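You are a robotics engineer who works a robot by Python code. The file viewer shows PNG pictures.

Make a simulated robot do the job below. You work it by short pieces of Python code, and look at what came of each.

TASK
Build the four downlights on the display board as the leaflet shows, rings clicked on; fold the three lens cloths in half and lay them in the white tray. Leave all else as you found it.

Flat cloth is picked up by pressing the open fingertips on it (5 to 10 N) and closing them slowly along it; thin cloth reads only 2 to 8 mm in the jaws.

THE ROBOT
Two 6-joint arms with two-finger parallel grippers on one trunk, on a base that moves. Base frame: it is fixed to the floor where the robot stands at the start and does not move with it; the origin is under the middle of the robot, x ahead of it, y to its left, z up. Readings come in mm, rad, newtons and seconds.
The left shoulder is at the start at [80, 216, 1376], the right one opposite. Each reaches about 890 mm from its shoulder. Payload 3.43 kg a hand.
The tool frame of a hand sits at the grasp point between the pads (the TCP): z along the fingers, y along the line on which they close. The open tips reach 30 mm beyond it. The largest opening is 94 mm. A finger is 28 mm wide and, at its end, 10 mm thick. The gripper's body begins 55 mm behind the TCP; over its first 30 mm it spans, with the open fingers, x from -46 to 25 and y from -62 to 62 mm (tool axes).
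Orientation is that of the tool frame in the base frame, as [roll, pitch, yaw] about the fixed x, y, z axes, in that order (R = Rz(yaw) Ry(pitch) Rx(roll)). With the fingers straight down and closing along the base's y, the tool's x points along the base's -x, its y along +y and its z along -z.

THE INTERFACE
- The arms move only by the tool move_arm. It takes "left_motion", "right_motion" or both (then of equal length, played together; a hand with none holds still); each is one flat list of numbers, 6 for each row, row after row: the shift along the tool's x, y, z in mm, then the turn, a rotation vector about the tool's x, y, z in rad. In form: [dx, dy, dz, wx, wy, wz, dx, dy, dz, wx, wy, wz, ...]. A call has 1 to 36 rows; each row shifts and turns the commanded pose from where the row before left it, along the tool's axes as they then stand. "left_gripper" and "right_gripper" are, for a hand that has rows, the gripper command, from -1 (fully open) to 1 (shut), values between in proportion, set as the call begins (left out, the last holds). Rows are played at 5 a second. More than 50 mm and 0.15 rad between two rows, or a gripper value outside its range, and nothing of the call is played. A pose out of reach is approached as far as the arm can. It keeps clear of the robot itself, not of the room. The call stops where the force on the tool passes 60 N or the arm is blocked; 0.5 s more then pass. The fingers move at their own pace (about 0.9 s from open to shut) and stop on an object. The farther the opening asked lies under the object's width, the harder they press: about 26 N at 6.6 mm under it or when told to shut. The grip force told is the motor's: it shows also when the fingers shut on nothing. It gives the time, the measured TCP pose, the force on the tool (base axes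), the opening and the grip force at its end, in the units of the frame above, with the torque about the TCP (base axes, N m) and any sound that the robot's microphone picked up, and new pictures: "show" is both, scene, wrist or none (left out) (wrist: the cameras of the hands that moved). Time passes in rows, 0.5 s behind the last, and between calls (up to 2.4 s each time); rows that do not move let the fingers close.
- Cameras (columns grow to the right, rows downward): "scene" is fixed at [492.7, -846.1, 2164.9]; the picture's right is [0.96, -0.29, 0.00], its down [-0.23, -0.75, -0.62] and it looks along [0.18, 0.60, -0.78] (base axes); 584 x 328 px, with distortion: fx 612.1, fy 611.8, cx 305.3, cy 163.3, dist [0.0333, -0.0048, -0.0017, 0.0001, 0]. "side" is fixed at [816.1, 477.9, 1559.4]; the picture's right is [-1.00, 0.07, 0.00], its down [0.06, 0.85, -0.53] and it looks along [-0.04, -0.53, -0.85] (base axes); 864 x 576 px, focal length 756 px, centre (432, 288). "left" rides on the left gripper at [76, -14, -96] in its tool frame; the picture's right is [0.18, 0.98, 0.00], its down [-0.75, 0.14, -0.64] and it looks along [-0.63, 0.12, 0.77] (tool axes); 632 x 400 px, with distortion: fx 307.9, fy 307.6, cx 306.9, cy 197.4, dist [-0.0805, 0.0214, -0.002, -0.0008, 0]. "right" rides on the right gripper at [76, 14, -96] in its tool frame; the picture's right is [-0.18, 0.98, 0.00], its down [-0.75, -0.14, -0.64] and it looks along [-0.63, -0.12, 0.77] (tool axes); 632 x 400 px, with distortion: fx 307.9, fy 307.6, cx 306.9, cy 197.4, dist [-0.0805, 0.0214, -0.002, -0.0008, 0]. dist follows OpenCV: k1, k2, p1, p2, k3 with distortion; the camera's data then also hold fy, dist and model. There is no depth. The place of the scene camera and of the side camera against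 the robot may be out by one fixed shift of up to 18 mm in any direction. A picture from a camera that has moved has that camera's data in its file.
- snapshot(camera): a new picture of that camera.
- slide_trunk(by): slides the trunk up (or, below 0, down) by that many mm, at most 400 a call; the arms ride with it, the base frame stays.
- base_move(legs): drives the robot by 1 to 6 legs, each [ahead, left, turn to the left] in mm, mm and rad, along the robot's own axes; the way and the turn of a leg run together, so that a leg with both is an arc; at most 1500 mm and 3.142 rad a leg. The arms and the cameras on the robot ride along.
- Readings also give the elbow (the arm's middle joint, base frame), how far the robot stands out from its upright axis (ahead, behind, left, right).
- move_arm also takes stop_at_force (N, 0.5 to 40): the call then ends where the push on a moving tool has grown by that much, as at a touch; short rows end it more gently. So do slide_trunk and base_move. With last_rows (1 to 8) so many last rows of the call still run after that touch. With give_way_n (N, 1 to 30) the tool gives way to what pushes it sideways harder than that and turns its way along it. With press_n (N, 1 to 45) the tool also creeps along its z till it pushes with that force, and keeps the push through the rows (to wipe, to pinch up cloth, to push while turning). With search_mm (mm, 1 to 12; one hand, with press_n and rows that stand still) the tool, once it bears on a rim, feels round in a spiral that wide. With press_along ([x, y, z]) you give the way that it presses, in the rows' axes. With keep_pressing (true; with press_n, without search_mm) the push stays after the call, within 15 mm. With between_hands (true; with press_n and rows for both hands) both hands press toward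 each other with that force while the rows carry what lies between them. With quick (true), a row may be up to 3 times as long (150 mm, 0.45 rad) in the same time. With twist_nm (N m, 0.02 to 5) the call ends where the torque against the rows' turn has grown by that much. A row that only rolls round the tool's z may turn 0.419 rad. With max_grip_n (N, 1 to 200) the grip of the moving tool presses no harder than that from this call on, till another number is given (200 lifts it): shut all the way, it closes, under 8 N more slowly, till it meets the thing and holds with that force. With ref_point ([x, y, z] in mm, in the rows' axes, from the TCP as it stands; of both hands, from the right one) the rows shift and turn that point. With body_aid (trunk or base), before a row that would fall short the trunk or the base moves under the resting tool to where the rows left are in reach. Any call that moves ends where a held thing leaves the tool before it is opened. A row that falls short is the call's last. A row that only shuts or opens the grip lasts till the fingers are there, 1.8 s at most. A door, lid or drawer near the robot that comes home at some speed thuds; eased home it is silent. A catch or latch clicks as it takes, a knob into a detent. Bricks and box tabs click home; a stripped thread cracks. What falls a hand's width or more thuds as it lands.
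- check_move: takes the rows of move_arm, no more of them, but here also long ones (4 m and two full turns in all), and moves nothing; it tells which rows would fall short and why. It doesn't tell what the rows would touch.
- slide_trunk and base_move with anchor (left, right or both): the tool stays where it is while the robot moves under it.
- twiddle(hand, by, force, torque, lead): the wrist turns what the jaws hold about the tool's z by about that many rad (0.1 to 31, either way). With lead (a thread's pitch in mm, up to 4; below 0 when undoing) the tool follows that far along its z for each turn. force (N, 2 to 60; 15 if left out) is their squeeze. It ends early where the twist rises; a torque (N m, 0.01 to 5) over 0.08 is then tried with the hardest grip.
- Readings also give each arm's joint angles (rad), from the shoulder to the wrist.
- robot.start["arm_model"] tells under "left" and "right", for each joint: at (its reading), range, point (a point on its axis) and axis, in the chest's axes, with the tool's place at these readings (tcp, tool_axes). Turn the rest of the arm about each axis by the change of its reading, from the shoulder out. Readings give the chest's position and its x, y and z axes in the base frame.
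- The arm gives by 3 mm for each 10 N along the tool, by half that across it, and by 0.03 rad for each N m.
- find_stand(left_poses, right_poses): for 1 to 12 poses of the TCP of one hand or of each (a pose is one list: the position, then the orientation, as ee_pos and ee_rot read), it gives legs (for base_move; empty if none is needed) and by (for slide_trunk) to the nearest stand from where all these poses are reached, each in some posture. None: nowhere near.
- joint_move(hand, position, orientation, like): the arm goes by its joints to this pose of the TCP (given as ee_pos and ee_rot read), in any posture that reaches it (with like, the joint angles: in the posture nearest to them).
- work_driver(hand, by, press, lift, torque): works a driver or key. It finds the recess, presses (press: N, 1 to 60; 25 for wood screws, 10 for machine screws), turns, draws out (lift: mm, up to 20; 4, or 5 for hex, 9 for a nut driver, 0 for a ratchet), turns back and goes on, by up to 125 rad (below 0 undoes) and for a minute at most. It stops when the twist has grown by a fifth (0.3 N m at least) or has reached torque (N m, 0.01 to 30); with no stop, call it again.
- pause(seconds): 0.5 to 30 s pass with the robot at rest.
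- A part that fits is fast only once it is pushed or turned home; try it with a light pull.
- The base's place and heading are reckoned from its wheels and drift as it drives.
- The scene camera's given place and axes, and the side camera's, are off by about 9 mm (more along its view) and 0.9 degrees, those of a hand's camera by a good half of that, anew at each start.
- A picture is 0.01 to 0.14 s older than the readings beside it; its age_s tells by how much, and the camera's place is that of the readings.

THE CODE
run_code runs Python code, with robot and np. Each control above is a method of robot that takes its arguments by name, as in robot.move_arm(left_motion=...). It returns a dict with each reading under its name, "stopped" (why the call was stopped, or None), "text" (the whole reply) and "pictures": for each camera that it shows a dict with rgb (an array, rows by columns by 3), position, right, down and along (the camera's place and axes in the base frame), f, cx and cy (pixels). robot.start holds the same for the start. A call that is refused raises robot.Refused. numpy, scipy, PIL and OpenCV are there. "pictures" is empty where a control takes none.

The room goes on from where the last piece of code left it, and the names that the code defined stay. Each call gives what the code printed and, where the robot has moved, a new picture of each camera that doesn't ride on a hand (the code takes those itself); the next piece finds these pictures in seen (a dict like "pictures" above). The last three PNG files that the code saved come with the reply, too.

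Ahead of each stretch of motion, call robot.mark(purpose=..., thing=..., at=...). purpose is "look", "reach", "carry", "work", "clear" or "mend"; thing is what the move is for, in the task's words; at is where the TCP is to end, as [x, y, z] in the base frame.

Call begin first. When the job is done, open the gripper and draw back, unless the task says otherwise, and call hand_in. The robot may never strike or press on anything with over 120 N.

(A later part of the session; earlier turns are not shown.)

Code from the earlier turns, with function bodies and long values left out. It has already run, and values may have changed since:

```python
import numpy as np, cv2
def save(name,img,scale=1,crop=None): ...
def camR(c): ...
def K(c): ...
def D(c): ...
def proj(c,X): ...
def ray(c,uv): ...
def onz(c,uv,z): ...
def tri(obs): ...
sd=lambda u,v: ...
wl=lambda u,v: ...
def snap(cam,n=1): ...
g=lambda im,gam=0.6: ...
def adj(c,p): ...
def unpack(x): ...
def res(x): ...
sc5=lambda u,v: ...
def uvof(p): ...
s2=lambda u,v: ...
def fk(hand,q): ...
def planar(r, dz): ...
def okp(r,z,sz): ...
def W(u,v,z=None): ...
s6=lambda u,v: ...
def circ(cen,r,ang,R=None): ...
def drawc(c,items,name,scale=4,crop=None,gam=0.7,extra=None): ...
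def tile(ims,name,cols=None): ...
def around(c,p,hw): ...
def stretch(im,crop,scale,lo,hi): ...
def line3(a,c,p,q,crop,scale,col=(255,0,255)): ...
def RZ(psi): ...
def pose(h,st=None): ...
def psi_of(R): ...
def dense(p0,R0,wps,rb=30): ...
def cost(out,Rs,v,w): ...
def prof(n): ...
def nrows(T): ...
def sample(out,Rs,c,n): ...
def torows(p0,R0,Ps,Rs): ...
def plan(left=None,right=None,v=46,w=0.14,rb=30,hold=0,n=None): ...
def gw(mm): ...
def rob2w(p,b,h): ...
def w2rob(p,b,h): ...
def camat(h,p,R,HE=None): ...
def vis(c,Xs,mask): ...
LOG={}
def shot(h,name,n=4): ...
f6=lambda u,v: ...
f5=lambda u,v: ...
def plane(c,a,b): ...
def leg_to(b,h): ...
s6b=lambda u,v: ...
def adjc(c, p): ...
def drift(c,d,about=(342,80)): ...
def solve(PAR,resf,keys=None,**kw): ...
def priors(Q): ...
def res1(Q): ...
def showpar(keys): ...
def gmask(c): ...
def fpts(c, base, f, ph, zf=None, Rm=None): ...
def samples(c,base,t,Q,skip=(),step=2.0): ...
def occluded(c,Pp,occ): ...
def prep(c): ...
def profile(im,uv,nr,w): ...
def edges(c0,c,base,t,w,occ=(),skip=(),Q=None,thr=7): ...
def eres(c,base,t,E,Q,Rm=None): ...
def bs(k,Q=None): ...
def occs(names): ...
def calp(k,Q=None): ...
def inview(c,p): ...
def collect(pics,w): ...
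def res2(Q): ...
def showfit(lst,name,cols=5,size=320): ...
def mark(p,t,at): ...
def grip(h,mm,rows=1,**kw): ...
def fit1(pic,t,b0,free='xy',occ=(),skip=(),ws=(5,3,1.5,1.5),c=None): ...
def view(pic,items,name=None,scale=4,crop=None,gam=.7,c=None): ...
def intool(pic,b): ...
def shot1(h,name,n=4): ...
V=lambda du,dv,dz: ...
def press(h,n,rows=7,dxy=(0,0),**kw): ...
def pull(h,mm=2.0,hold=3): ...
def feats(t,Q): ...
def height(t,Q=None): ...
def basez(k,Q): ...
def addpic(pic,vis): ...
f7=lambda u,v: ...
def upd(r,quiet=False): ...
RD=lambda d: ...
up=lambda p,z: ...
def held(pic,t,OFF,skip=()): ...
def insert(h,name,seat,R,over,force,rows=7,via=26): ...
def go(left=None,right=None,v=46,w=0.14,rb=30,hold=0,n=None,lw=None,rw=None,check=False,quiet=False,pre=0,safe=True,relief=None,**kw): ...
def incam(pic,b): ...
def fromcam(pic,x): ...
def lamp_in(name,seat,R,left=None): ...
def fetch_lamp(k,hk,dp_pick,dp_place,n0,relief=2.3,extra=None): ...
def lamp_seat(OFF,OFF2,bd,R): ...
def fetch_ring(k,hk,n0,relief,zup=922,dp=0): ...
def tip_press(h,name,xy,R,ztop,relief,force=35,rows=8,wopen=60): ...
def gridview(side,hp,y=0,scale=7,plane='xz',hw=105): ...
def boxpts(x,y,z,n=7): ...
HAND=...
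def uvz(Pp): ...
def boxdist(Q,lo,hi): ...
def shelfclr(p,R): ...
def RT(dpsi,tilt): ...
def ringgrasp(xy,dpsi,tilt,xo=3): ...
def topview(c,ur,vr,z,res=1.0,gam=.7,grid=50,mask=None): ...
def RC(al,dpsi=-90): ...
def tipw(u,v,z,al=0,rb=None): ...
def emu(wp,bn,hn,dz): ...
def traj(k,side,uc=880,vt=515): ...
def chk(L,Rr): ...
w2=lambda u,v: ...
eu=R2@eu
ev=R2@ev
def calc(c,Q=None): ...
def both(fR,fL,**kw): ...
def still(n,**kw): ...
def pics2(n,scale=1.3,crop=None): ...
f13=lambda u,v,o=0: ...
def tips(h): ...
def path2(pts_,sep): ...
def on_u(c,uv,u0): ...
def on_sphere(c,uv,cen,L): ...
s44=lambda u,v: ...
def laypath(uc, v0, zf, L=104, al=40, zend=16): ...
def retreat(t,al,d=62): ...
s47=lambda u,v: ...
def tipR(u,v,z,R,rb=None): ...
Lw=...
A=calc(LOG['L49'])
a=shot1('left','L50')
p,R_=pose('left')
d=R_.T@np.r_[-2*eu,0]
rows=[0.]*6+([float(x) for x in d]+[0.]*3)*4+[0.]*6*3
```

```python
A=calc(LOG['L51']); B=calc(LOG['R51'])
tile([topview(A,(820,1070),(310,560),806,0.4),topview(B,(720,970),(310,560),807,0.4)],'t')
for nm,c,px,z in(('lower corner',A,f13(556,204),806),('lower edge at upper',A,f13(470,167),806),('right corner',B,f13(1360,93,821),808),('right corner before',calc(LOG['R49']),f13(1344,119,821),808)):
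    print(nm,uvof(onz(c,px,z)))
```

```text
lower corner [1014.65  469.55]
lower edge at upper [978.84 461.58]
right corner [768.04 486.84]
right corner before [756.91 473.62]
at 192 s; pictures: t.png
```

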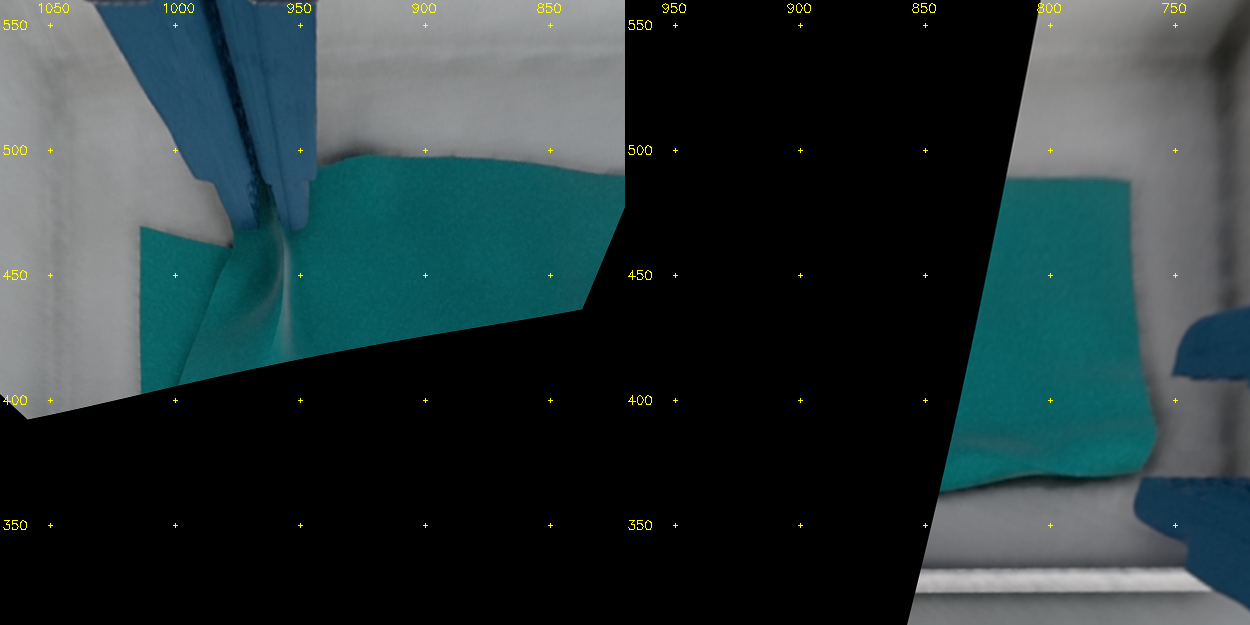

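```python
go(left=[tipR(959,474,830,RD(0),12),tipR(949,438,864,RD(0))],v=16,pre=2,relief={'left':2},lw=0,max_grip_n=200)
print(tips('left'))
pics2(52)
A=calc(LOG['L52']); B=calc(LOG['R52'])
tile([topview(A,(820,1070),(310,560),806,0.4),topview(B,(720,970),(310,560),807,0.4)],'t')
```

```text
t=193.8 stopped=None chest z 1365.3
 l: [620.  834.8 892.8] uv=[949.29 436.8 ] dpsi=0.1 tilt=0.5 F=[0.5, -2.8, 1.1] w=2.3 g=26.0
 r: [618.5 640.4 898.4] uv=[783.25 335.69] dpsi=-90.3 tilt=33.1 F=[-0.8, 0.6, 0.8] w=19.8 g=0.1
[949.08 436.65 861.8 ]
at 194 s; pictures: scene, side, a.png, t.png
```

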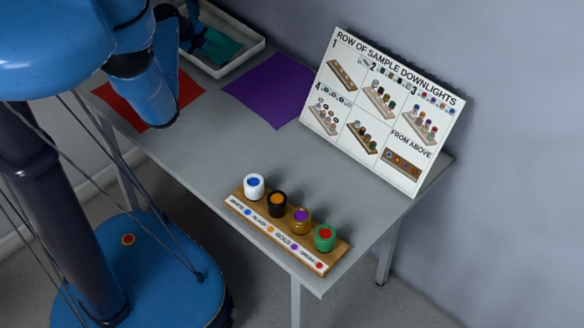

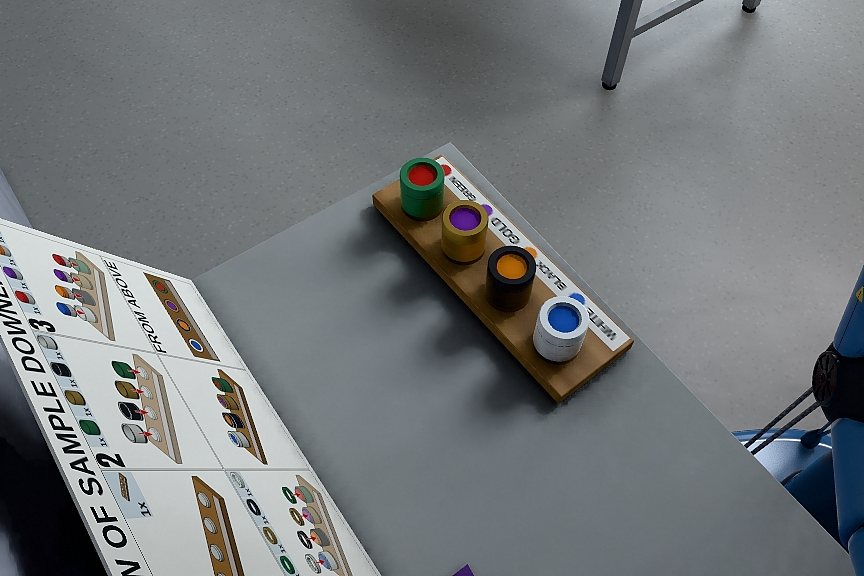

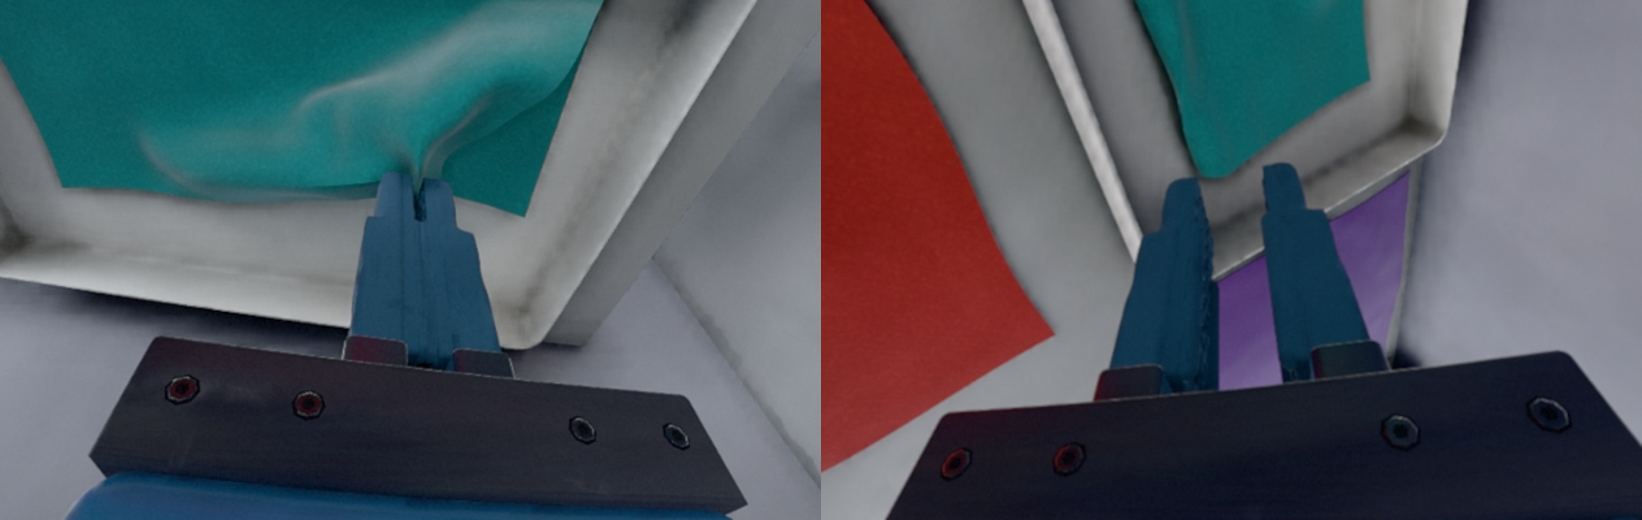

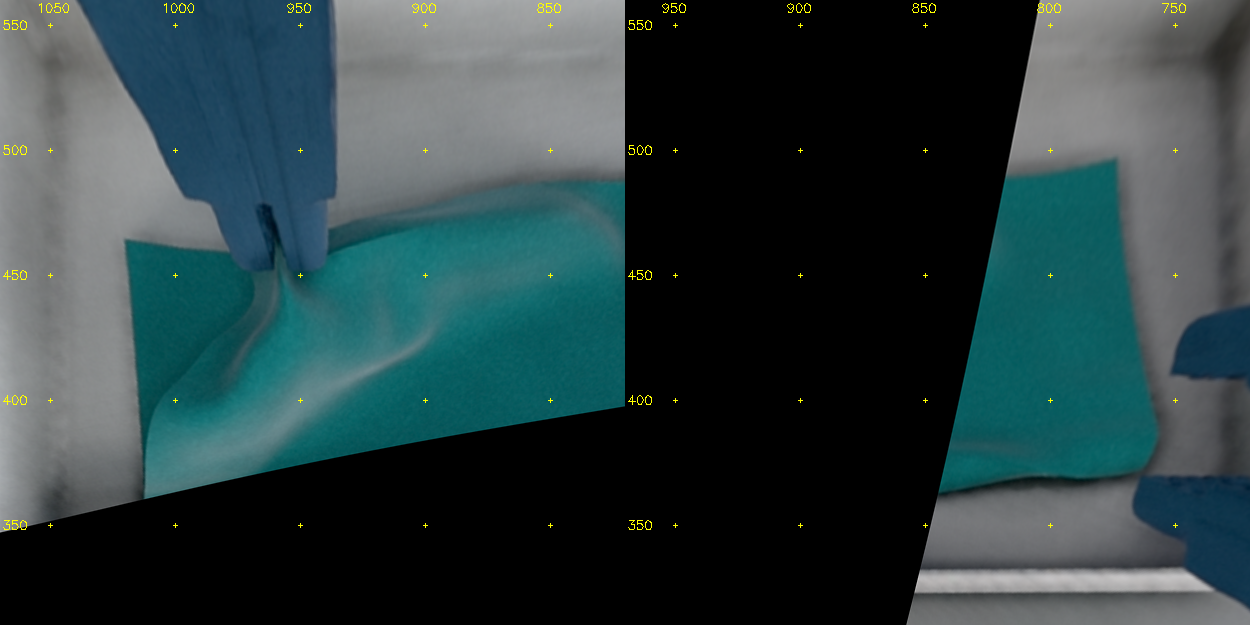

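```python
a=shot1('left','L53',10); b=shot1('right','R53',10)
def enh(im,lo=1,hi=99,ch=1):
    x=im[...,ch].astype(np.float32); m=(im[...,1].astype(int)-im[...,0])>25
    l,h=np.percentile(x[m],[lo,hi]); return np.repeat((np.clip((x-l)/(h-l),0,1)*255).astype(np.uint8)[...,None],3,2)
i1=drawc(b,[],None,4,(240,0,450,150)); i2=drawc(a,[],None,4,(0,20,210,170))
tile([i1,i2,enh(i1),enh(i2)],'z',2)
```

```text
at 194 s; pictures: z.png
```

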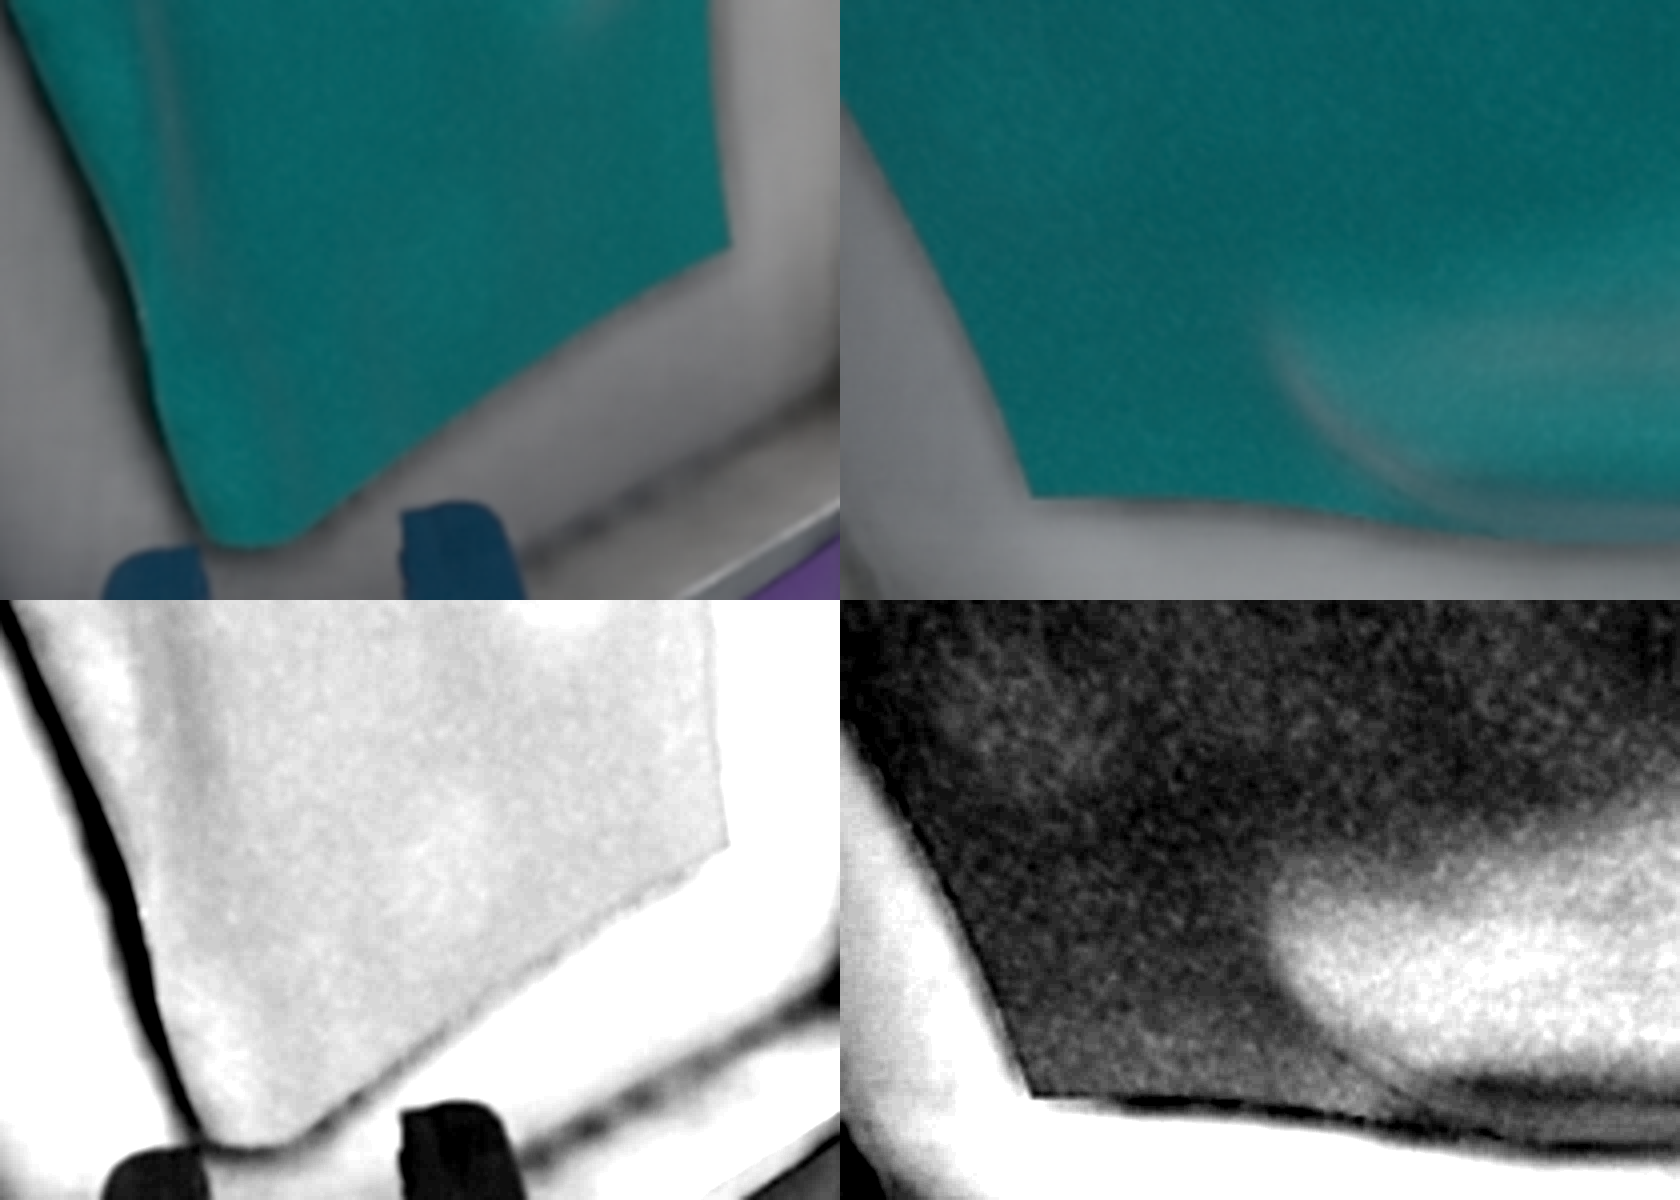

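```python
A=calc(LOG['L53']); B=calc(LOG['R53'])
pa=((1032-840+.5)/4-.5+0,(497+.5)/4-.5+20); pb=((731+.5)/4-.5+240,(246+.5)/4-.5)
X,e=tri([(A,pa),(B,pb)]); print(uvof(X),X[2],e)
tile([topview(A,(730,1050),(330,540),807,0.4),topview(calc(LOG['R49']),(720,870),(330,540),807,0.4),topview(B,(720,870),(330,540),807,0.4)],'t')
sc=shot1('scene','C53',8); drawc(sc,[],'c',9,(170,0,275,85))
```

```text
[776.63 489.2 ] 813.3898536294661 [np.float64(0.00787990170603662), np.float64(0.00787990170614497)]
at 194 s; pictures: c.png
```

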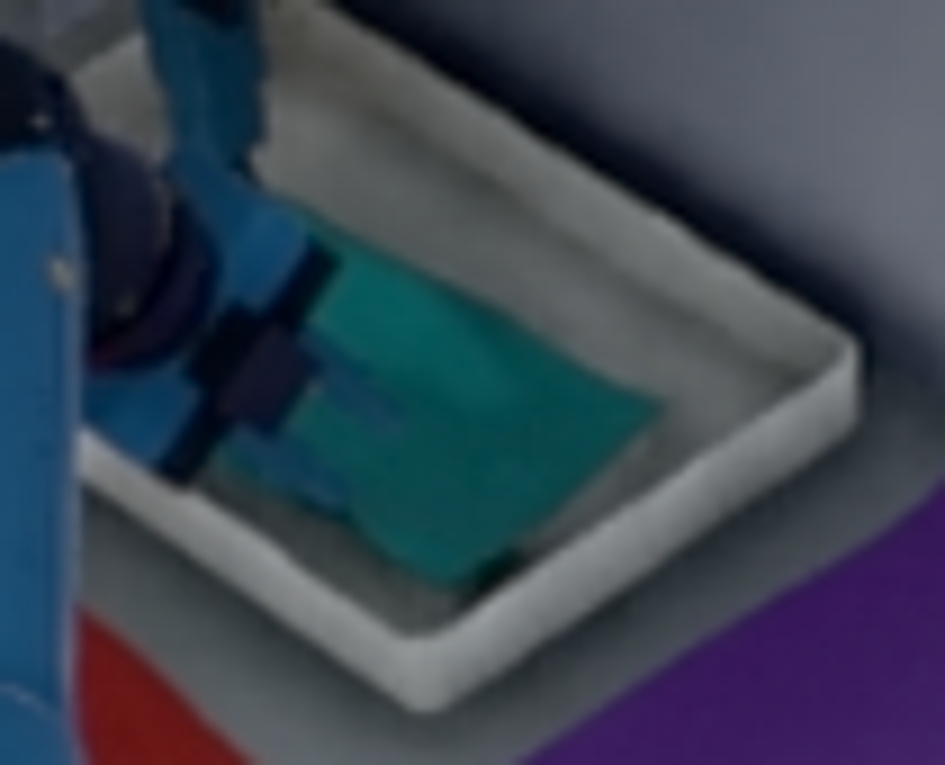

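```python
mark('mend','teal lens cloth',tipR(964,455,812,RD(0))[0])
go(left=[tipR(960,455,838,RD(0),14),tipR(964.5,456,813,RD(0))],v=13)
print(tips('left'))
pics2(54)
A=calc(LOG['L54']); B=calc(LOG['R54'])
tile([topview(A,(820,1070),(310,560),806,0.4),topview(B,(720,970),(310,560),807,0.4)],'t')
```

```text
t=195.6 stopped=None chest z 1365.3
 l: [628.8 858.  843.6] uv=[964.68 456.27] dpsi=0.1 tilt=0.1 F=[1.4, -1.5, 0.6] w=2.3 g=26.1
 r: [618.5 640.3 898.4] uv=[783.16 335.64] dpsi=-90.3 tilt=33.1 F=[-0.8, 0.7, 0.8] w=19.8 g=0.1
[964.63 456.2  812.6 ]
at 196 s; pictures: scene, side, a.png, t.png
```

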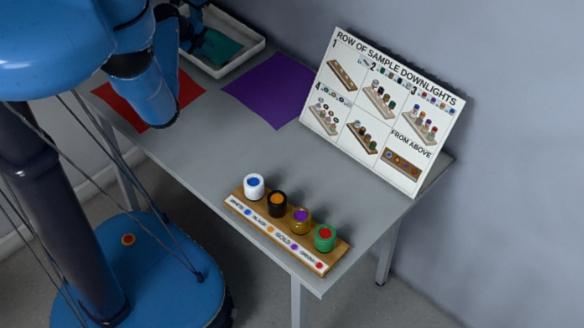

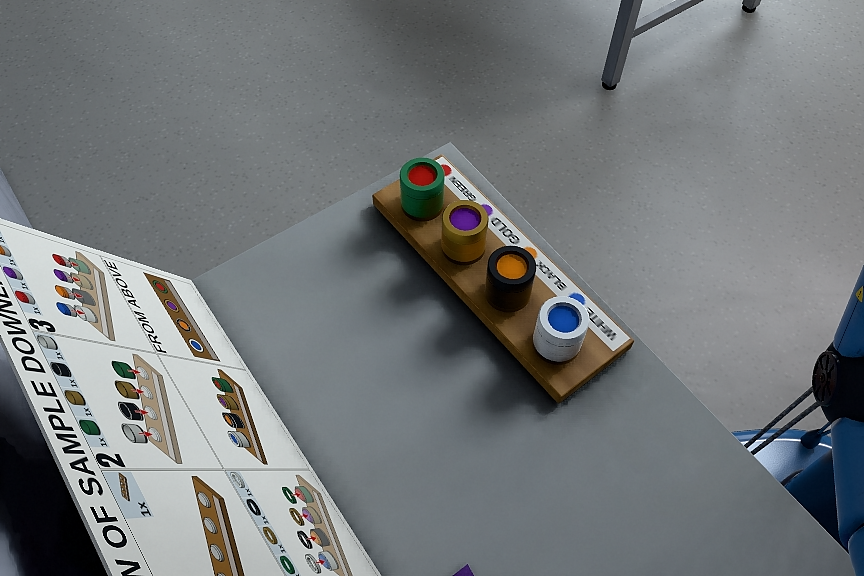

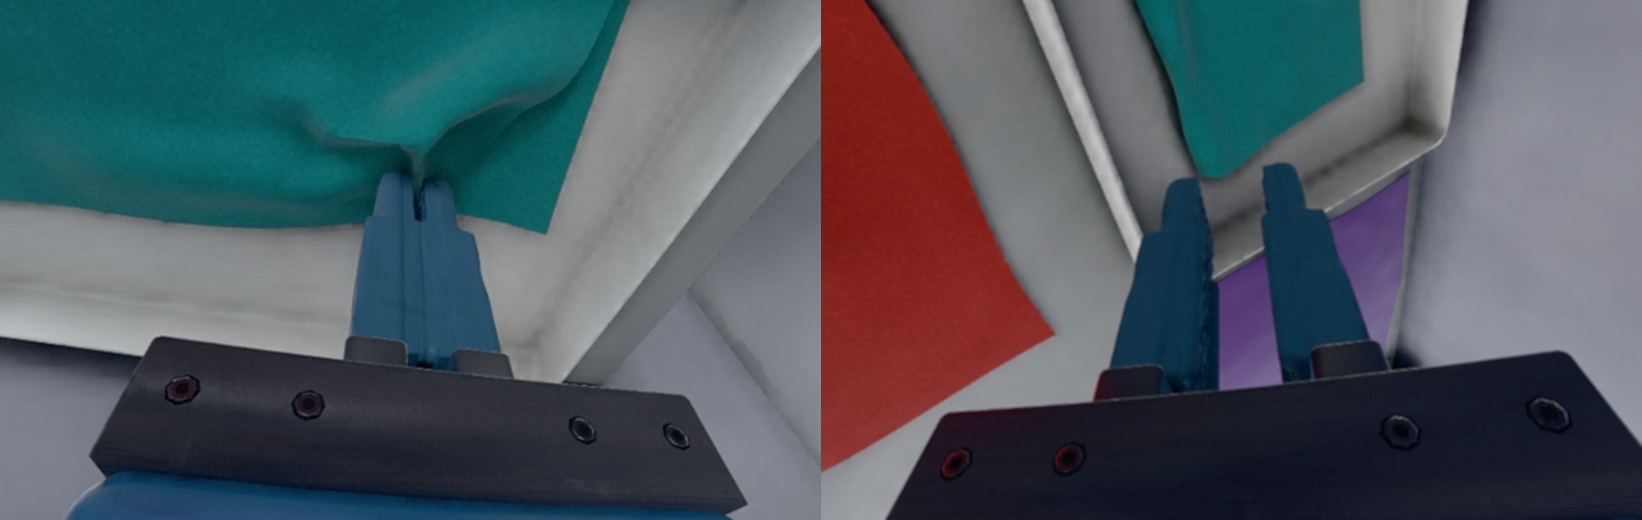

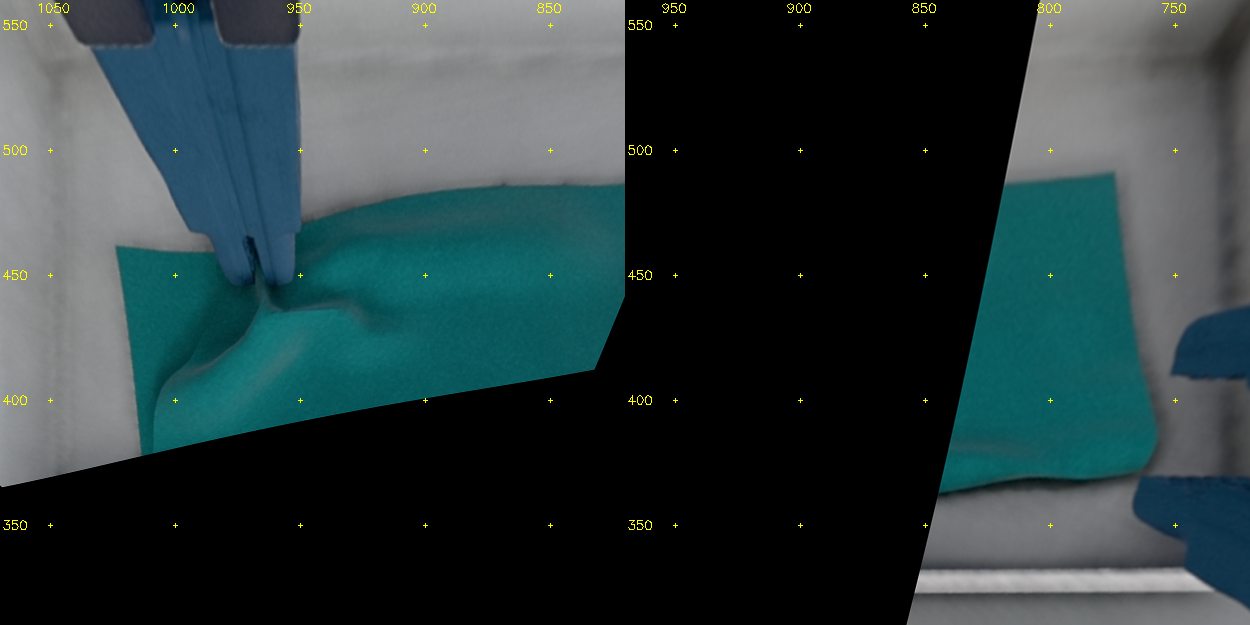

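```python
mark('clear','teal lens cloth',tipR(968,440,880,RD(0))[0])
go(left=[tipR(968,455,835,RD(0),10),tipR(968,440,882,RD(0))],v=16,pre=4,lw=56)
print(tips('left'))
pics2(55)
A=calc(LOG['L55']); B=calc(LOG['R55'])
tile([topview(A,(740,1070),(310,560),807,0.4),topview(B,(720,970),(310,560),807,0.4)],'t')
```

```text
t=199.2 stopped=None chest z 1365.3
 l: [613.1 852.2 913.1] uv=[967.76 439.82] dpsi=-0.3 tilt=0.2 F=[0.8, -1.3, 0.3] w=56.4 g=0.1
 r: [618.5 640.4 898.3] uv=[783.25 335.69] dpsi=-90.3 tilt=33.1 F=[-0.8, 0.7, 0.9] w=19.8 g=0.2
[967.87 439.88 882.1 ]
at 199 s; pictures: scene, side, a.png, t.png
```

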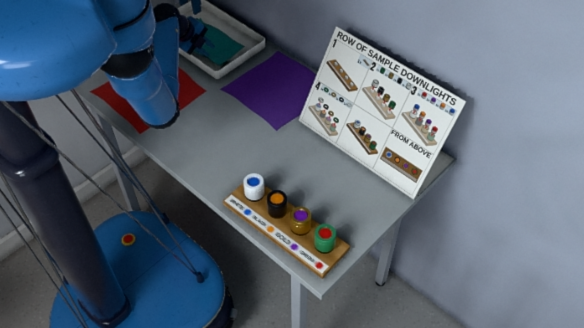

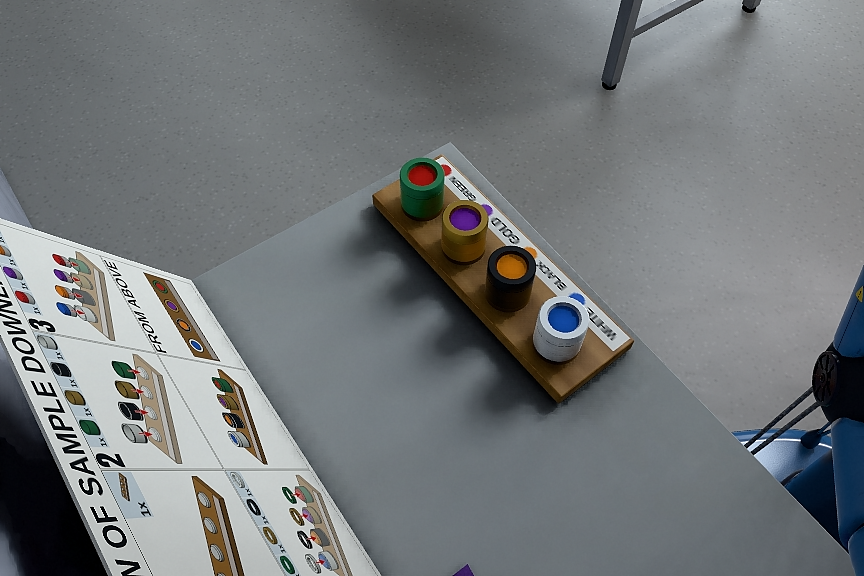

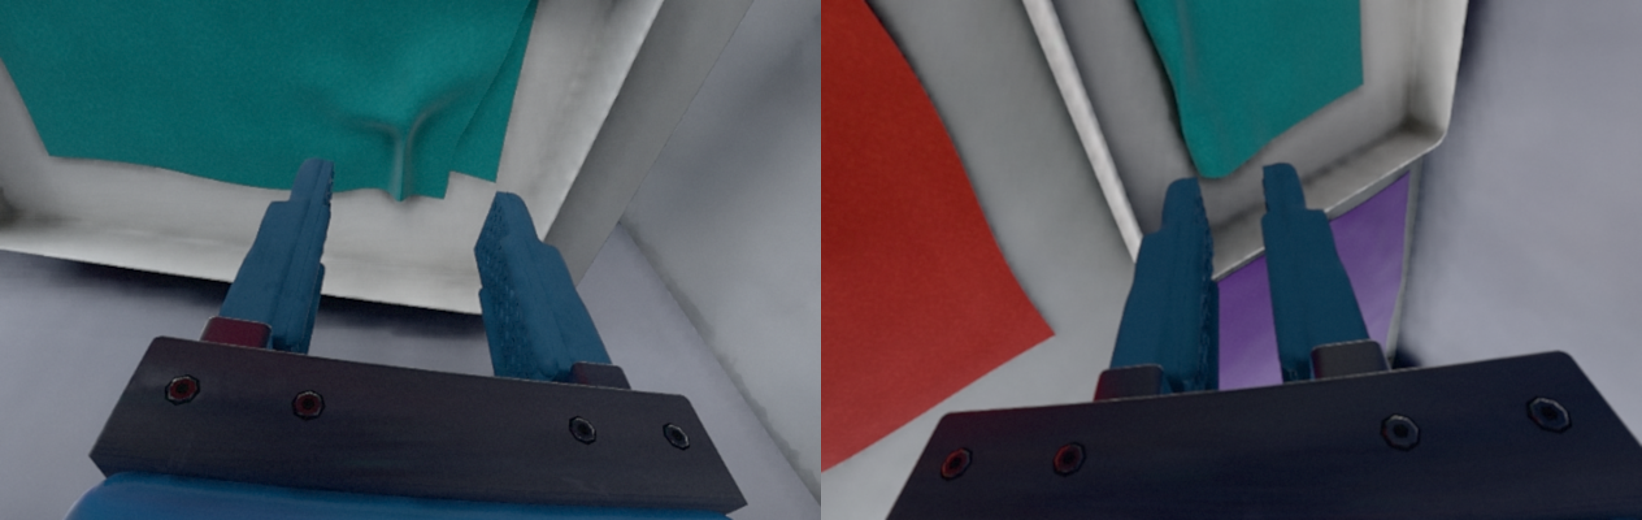

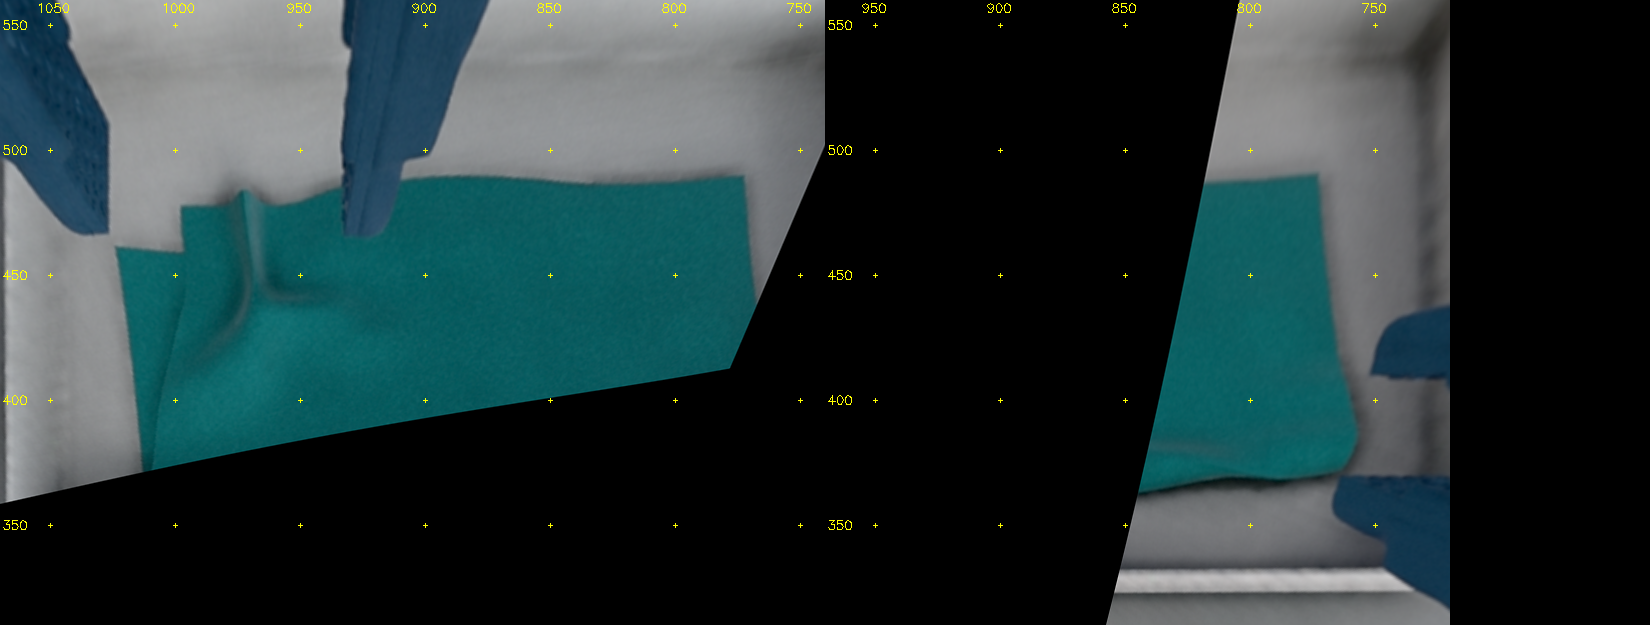

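```python
mark('mend','teal lens cloth',tipR(1015,476,804,RD(0))[0])
go(left=[tipR(991,478,850,RD(0),20),tipR(991,478.5,809,RD(0))],v=17,lw=0)
press('left',5,rows=6)
print(tips('left'))
a=shot1('left','L56'); drawc(a,[],'a',2.2,None,.7)
```

```text
t=201.2 stopped=None chest z 1365.3
 l: [634.8 892.1 840. ] uv=[990.86 478.93] dpsi=0.2 tilt=0.2 F=[1.1, -2.1, 1.3] w=0.0 g=18.4
 r: [618.6 640.4 898.3] uv=[783.2  335.77] dpsi=-90.3 tilt=33.1 F=[-0.8, 0.7, 0.9] w=19.8 g=0.0
t=202.6 stopped=None chest z 1365.3
 l: [634.2 891.6 835.6] uv=[990.74 478.15] dpsi=0.2 tilt=0.2 F=[0.2, -1.3, 3.4] w=0.0 g=18.2
 r: [618.3 640.  898.5] uv=[783.01 335.31] dpsi=-90.3 tilt=33.1 F=[-0.8, 0.7, 0.9] w=19.8 g=0.0
[990.85 478.15 804.6 ]
at 203 s; pictures: scene, side, a.png
```

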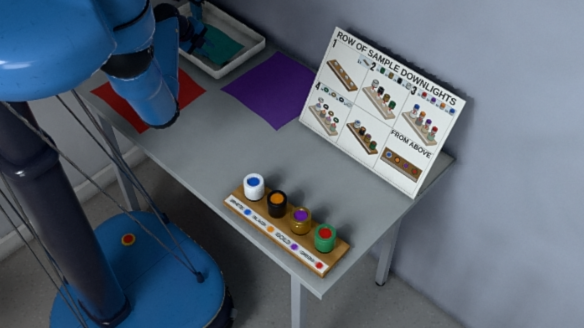

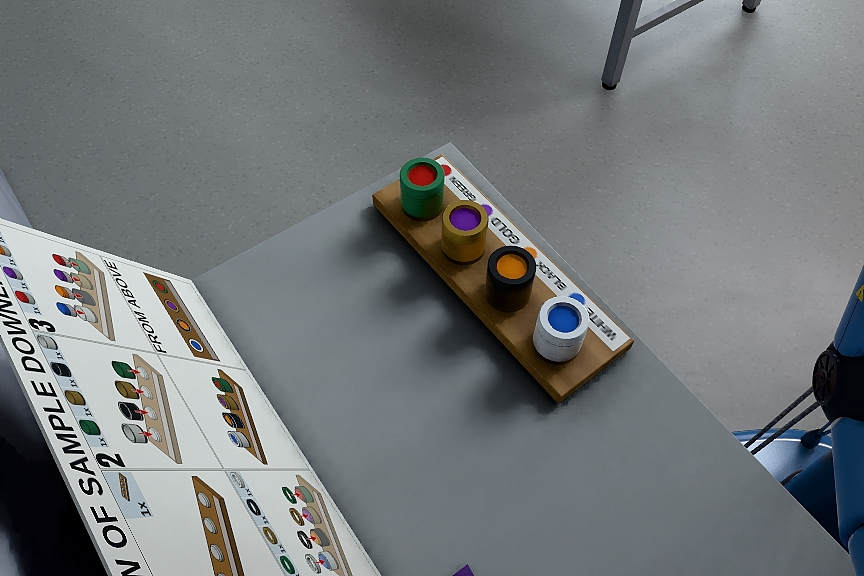

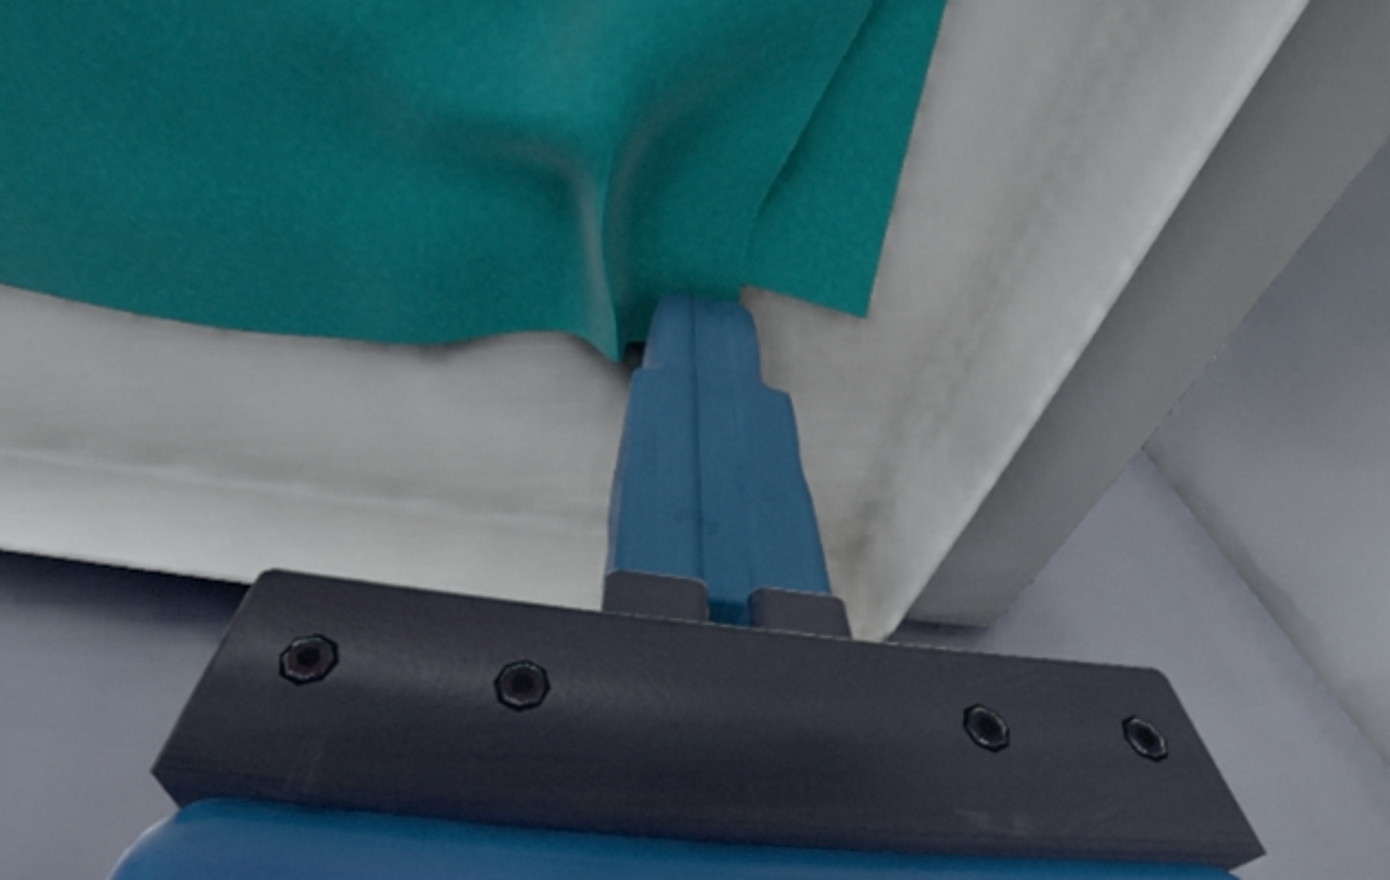

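```python
p,R_=pose('left'); d=R_.T@np.r_[(25*eu-1.0*ev)/6,0]
rows=([float(x) for x in d]+[0.]*3)*6
r=upd(robot.move_arm(left_motion=rows,press_n=5))
print(tips('left'))
pics2(57)
A=calc(LOG['L57']); B=calc(LOG['R57'])
tile([topview(A,(820,1070),(310,560),806,0.4),topview(B,(720,970),(310,560),807,0.4)],'t')
```

```text
t=204.3 stopped=None chest z 1365.3
 l: [620.9 912.5 835.6] uv=[1015.5   477.47] dpsi=0.2 tilt=0.1 F=[0.9, -2.1, 6.7] w=0.0 g=18.5
 r: [618.3 639.7 898.7] uv=[782.75 335.16] dpsi=-90.3 tilt=33.1 F=[-0.8, 0.7, 0.9] w=19.8 g=0.0
[1015.55  477.47  804.6 ]
at 204 s; pictures: scene, side, a.png, t.png
```

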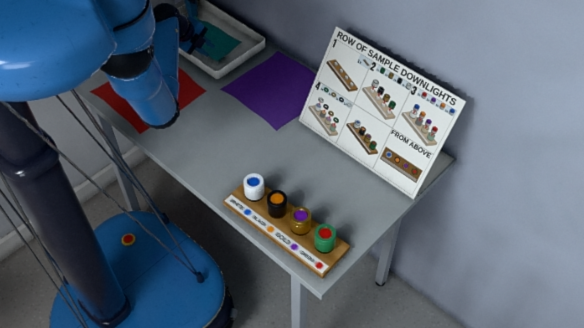

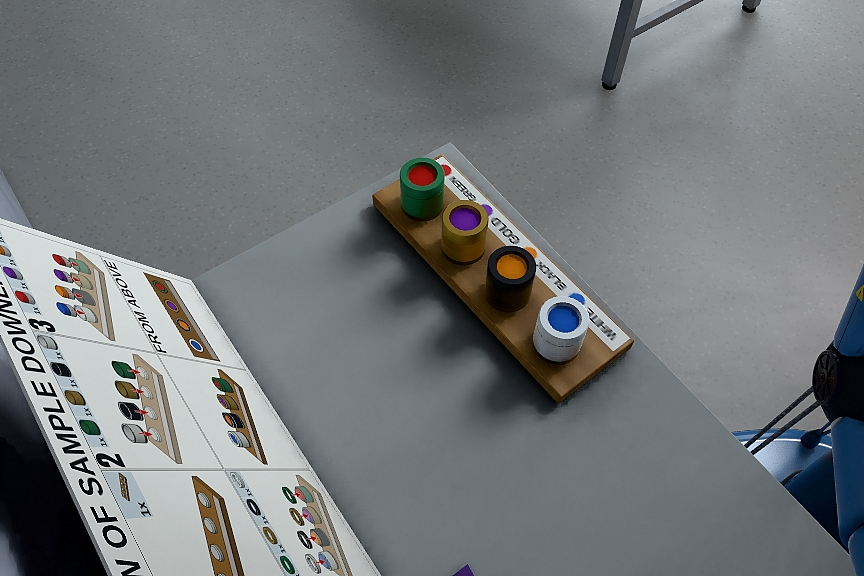

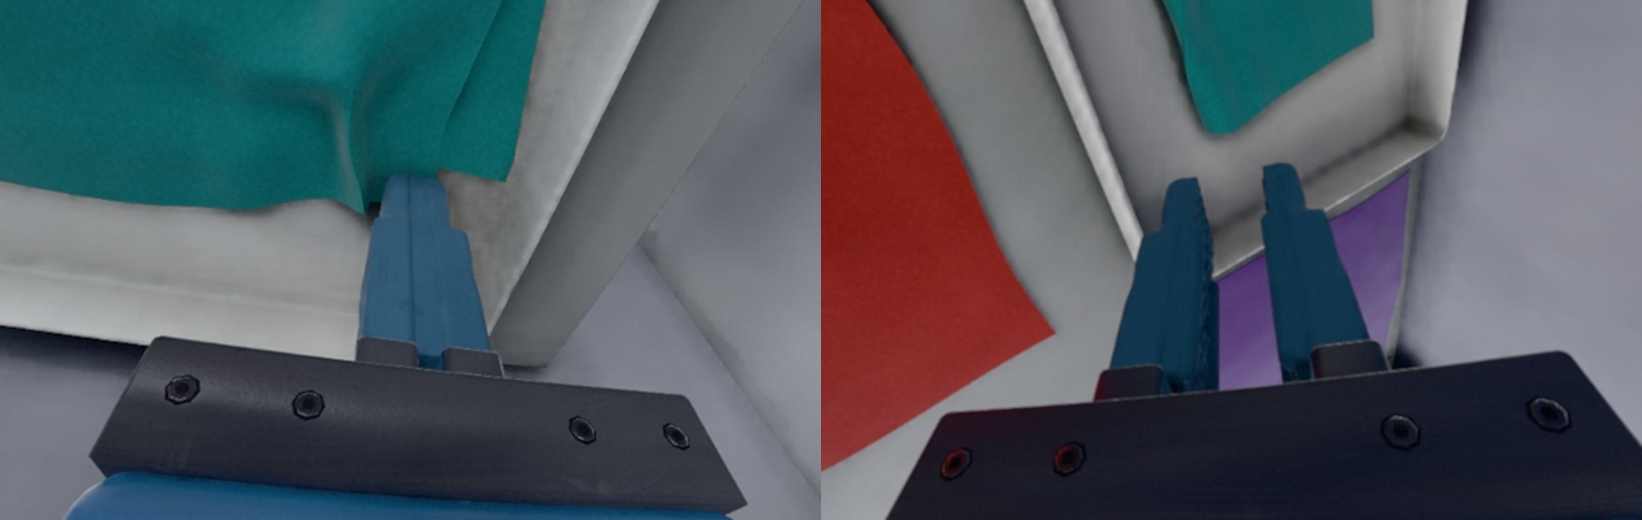

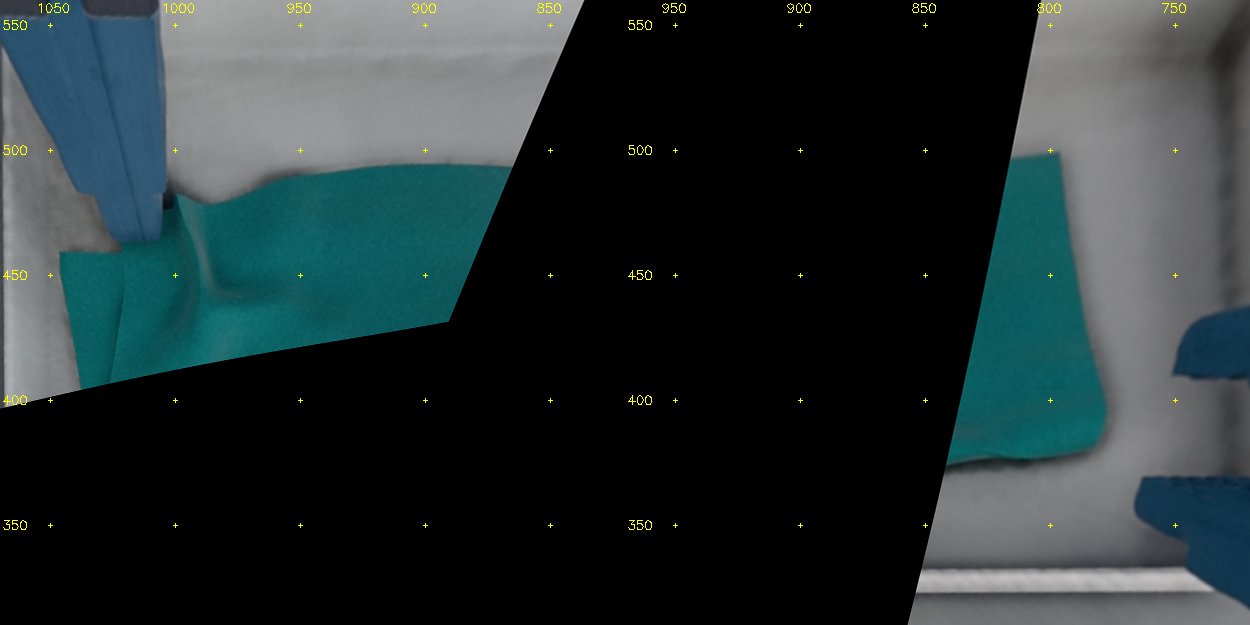

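```python
Rw=[tipw(808,440,862,8,30),tipw(815,450,812,0)]
go(right=Rw,check=True)
pl,Rl=pose('left'); HL=pl+HAND@Rl.T
from scipy.spatial import cKDTree
for w_ in Rw: print(cKDTree(HL).query(w_[0]+HAND@w_[1].T)[0].min())
```

```text
{'right_motion': 6} right hand would fall short: row 5, 6 (row 5: the arm is stretched; short by 31.0 mm and 0.087 rad; the last pose is in reach with the trunk moved by -200.0 mm; with body_aid the robot looks for a place from which the rows are in reach)
52.96088575236754
36.341463271866644
at 204 s; pictures: scene, side
```

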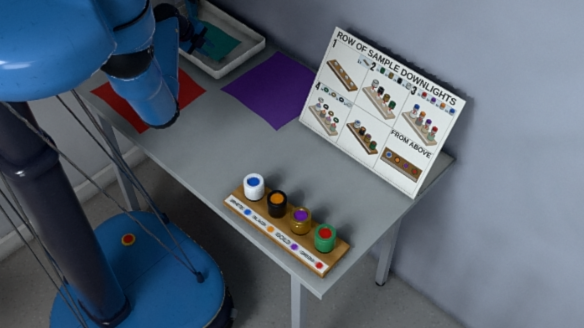

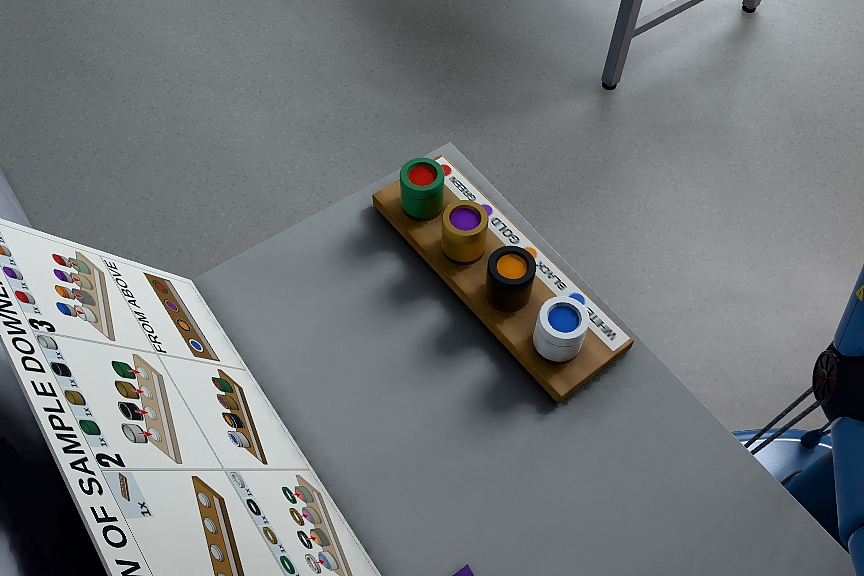

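```python
for al in (25,33):
    Rw=[tipw(810,455,862,al,30),tipw(816,468,822,al),tipw(816,468,810,al),tipw(790,468,810,al)]
    go(right=Rw,check=True)
    print([round(cKDTree(HL).query(w_[0]+HAND@w_[1].T)[0].min()) for w_ in Rw])
```

```text
{'right_motion': 6} right hand would fall short: row 6 (row 6: joint 3 at its end (1 is at the shoulder); short by 4.0 mm and 0.0 rad; another posture of the arm reaches the last pose; with body_aid the robot looks for a place from which the rows are in reach)
[53, 39, 36, 61]
{'right_motion': 6} every row is in reach
[57, 41, 37, 62]
at 204 s; pictures: scene, side
```

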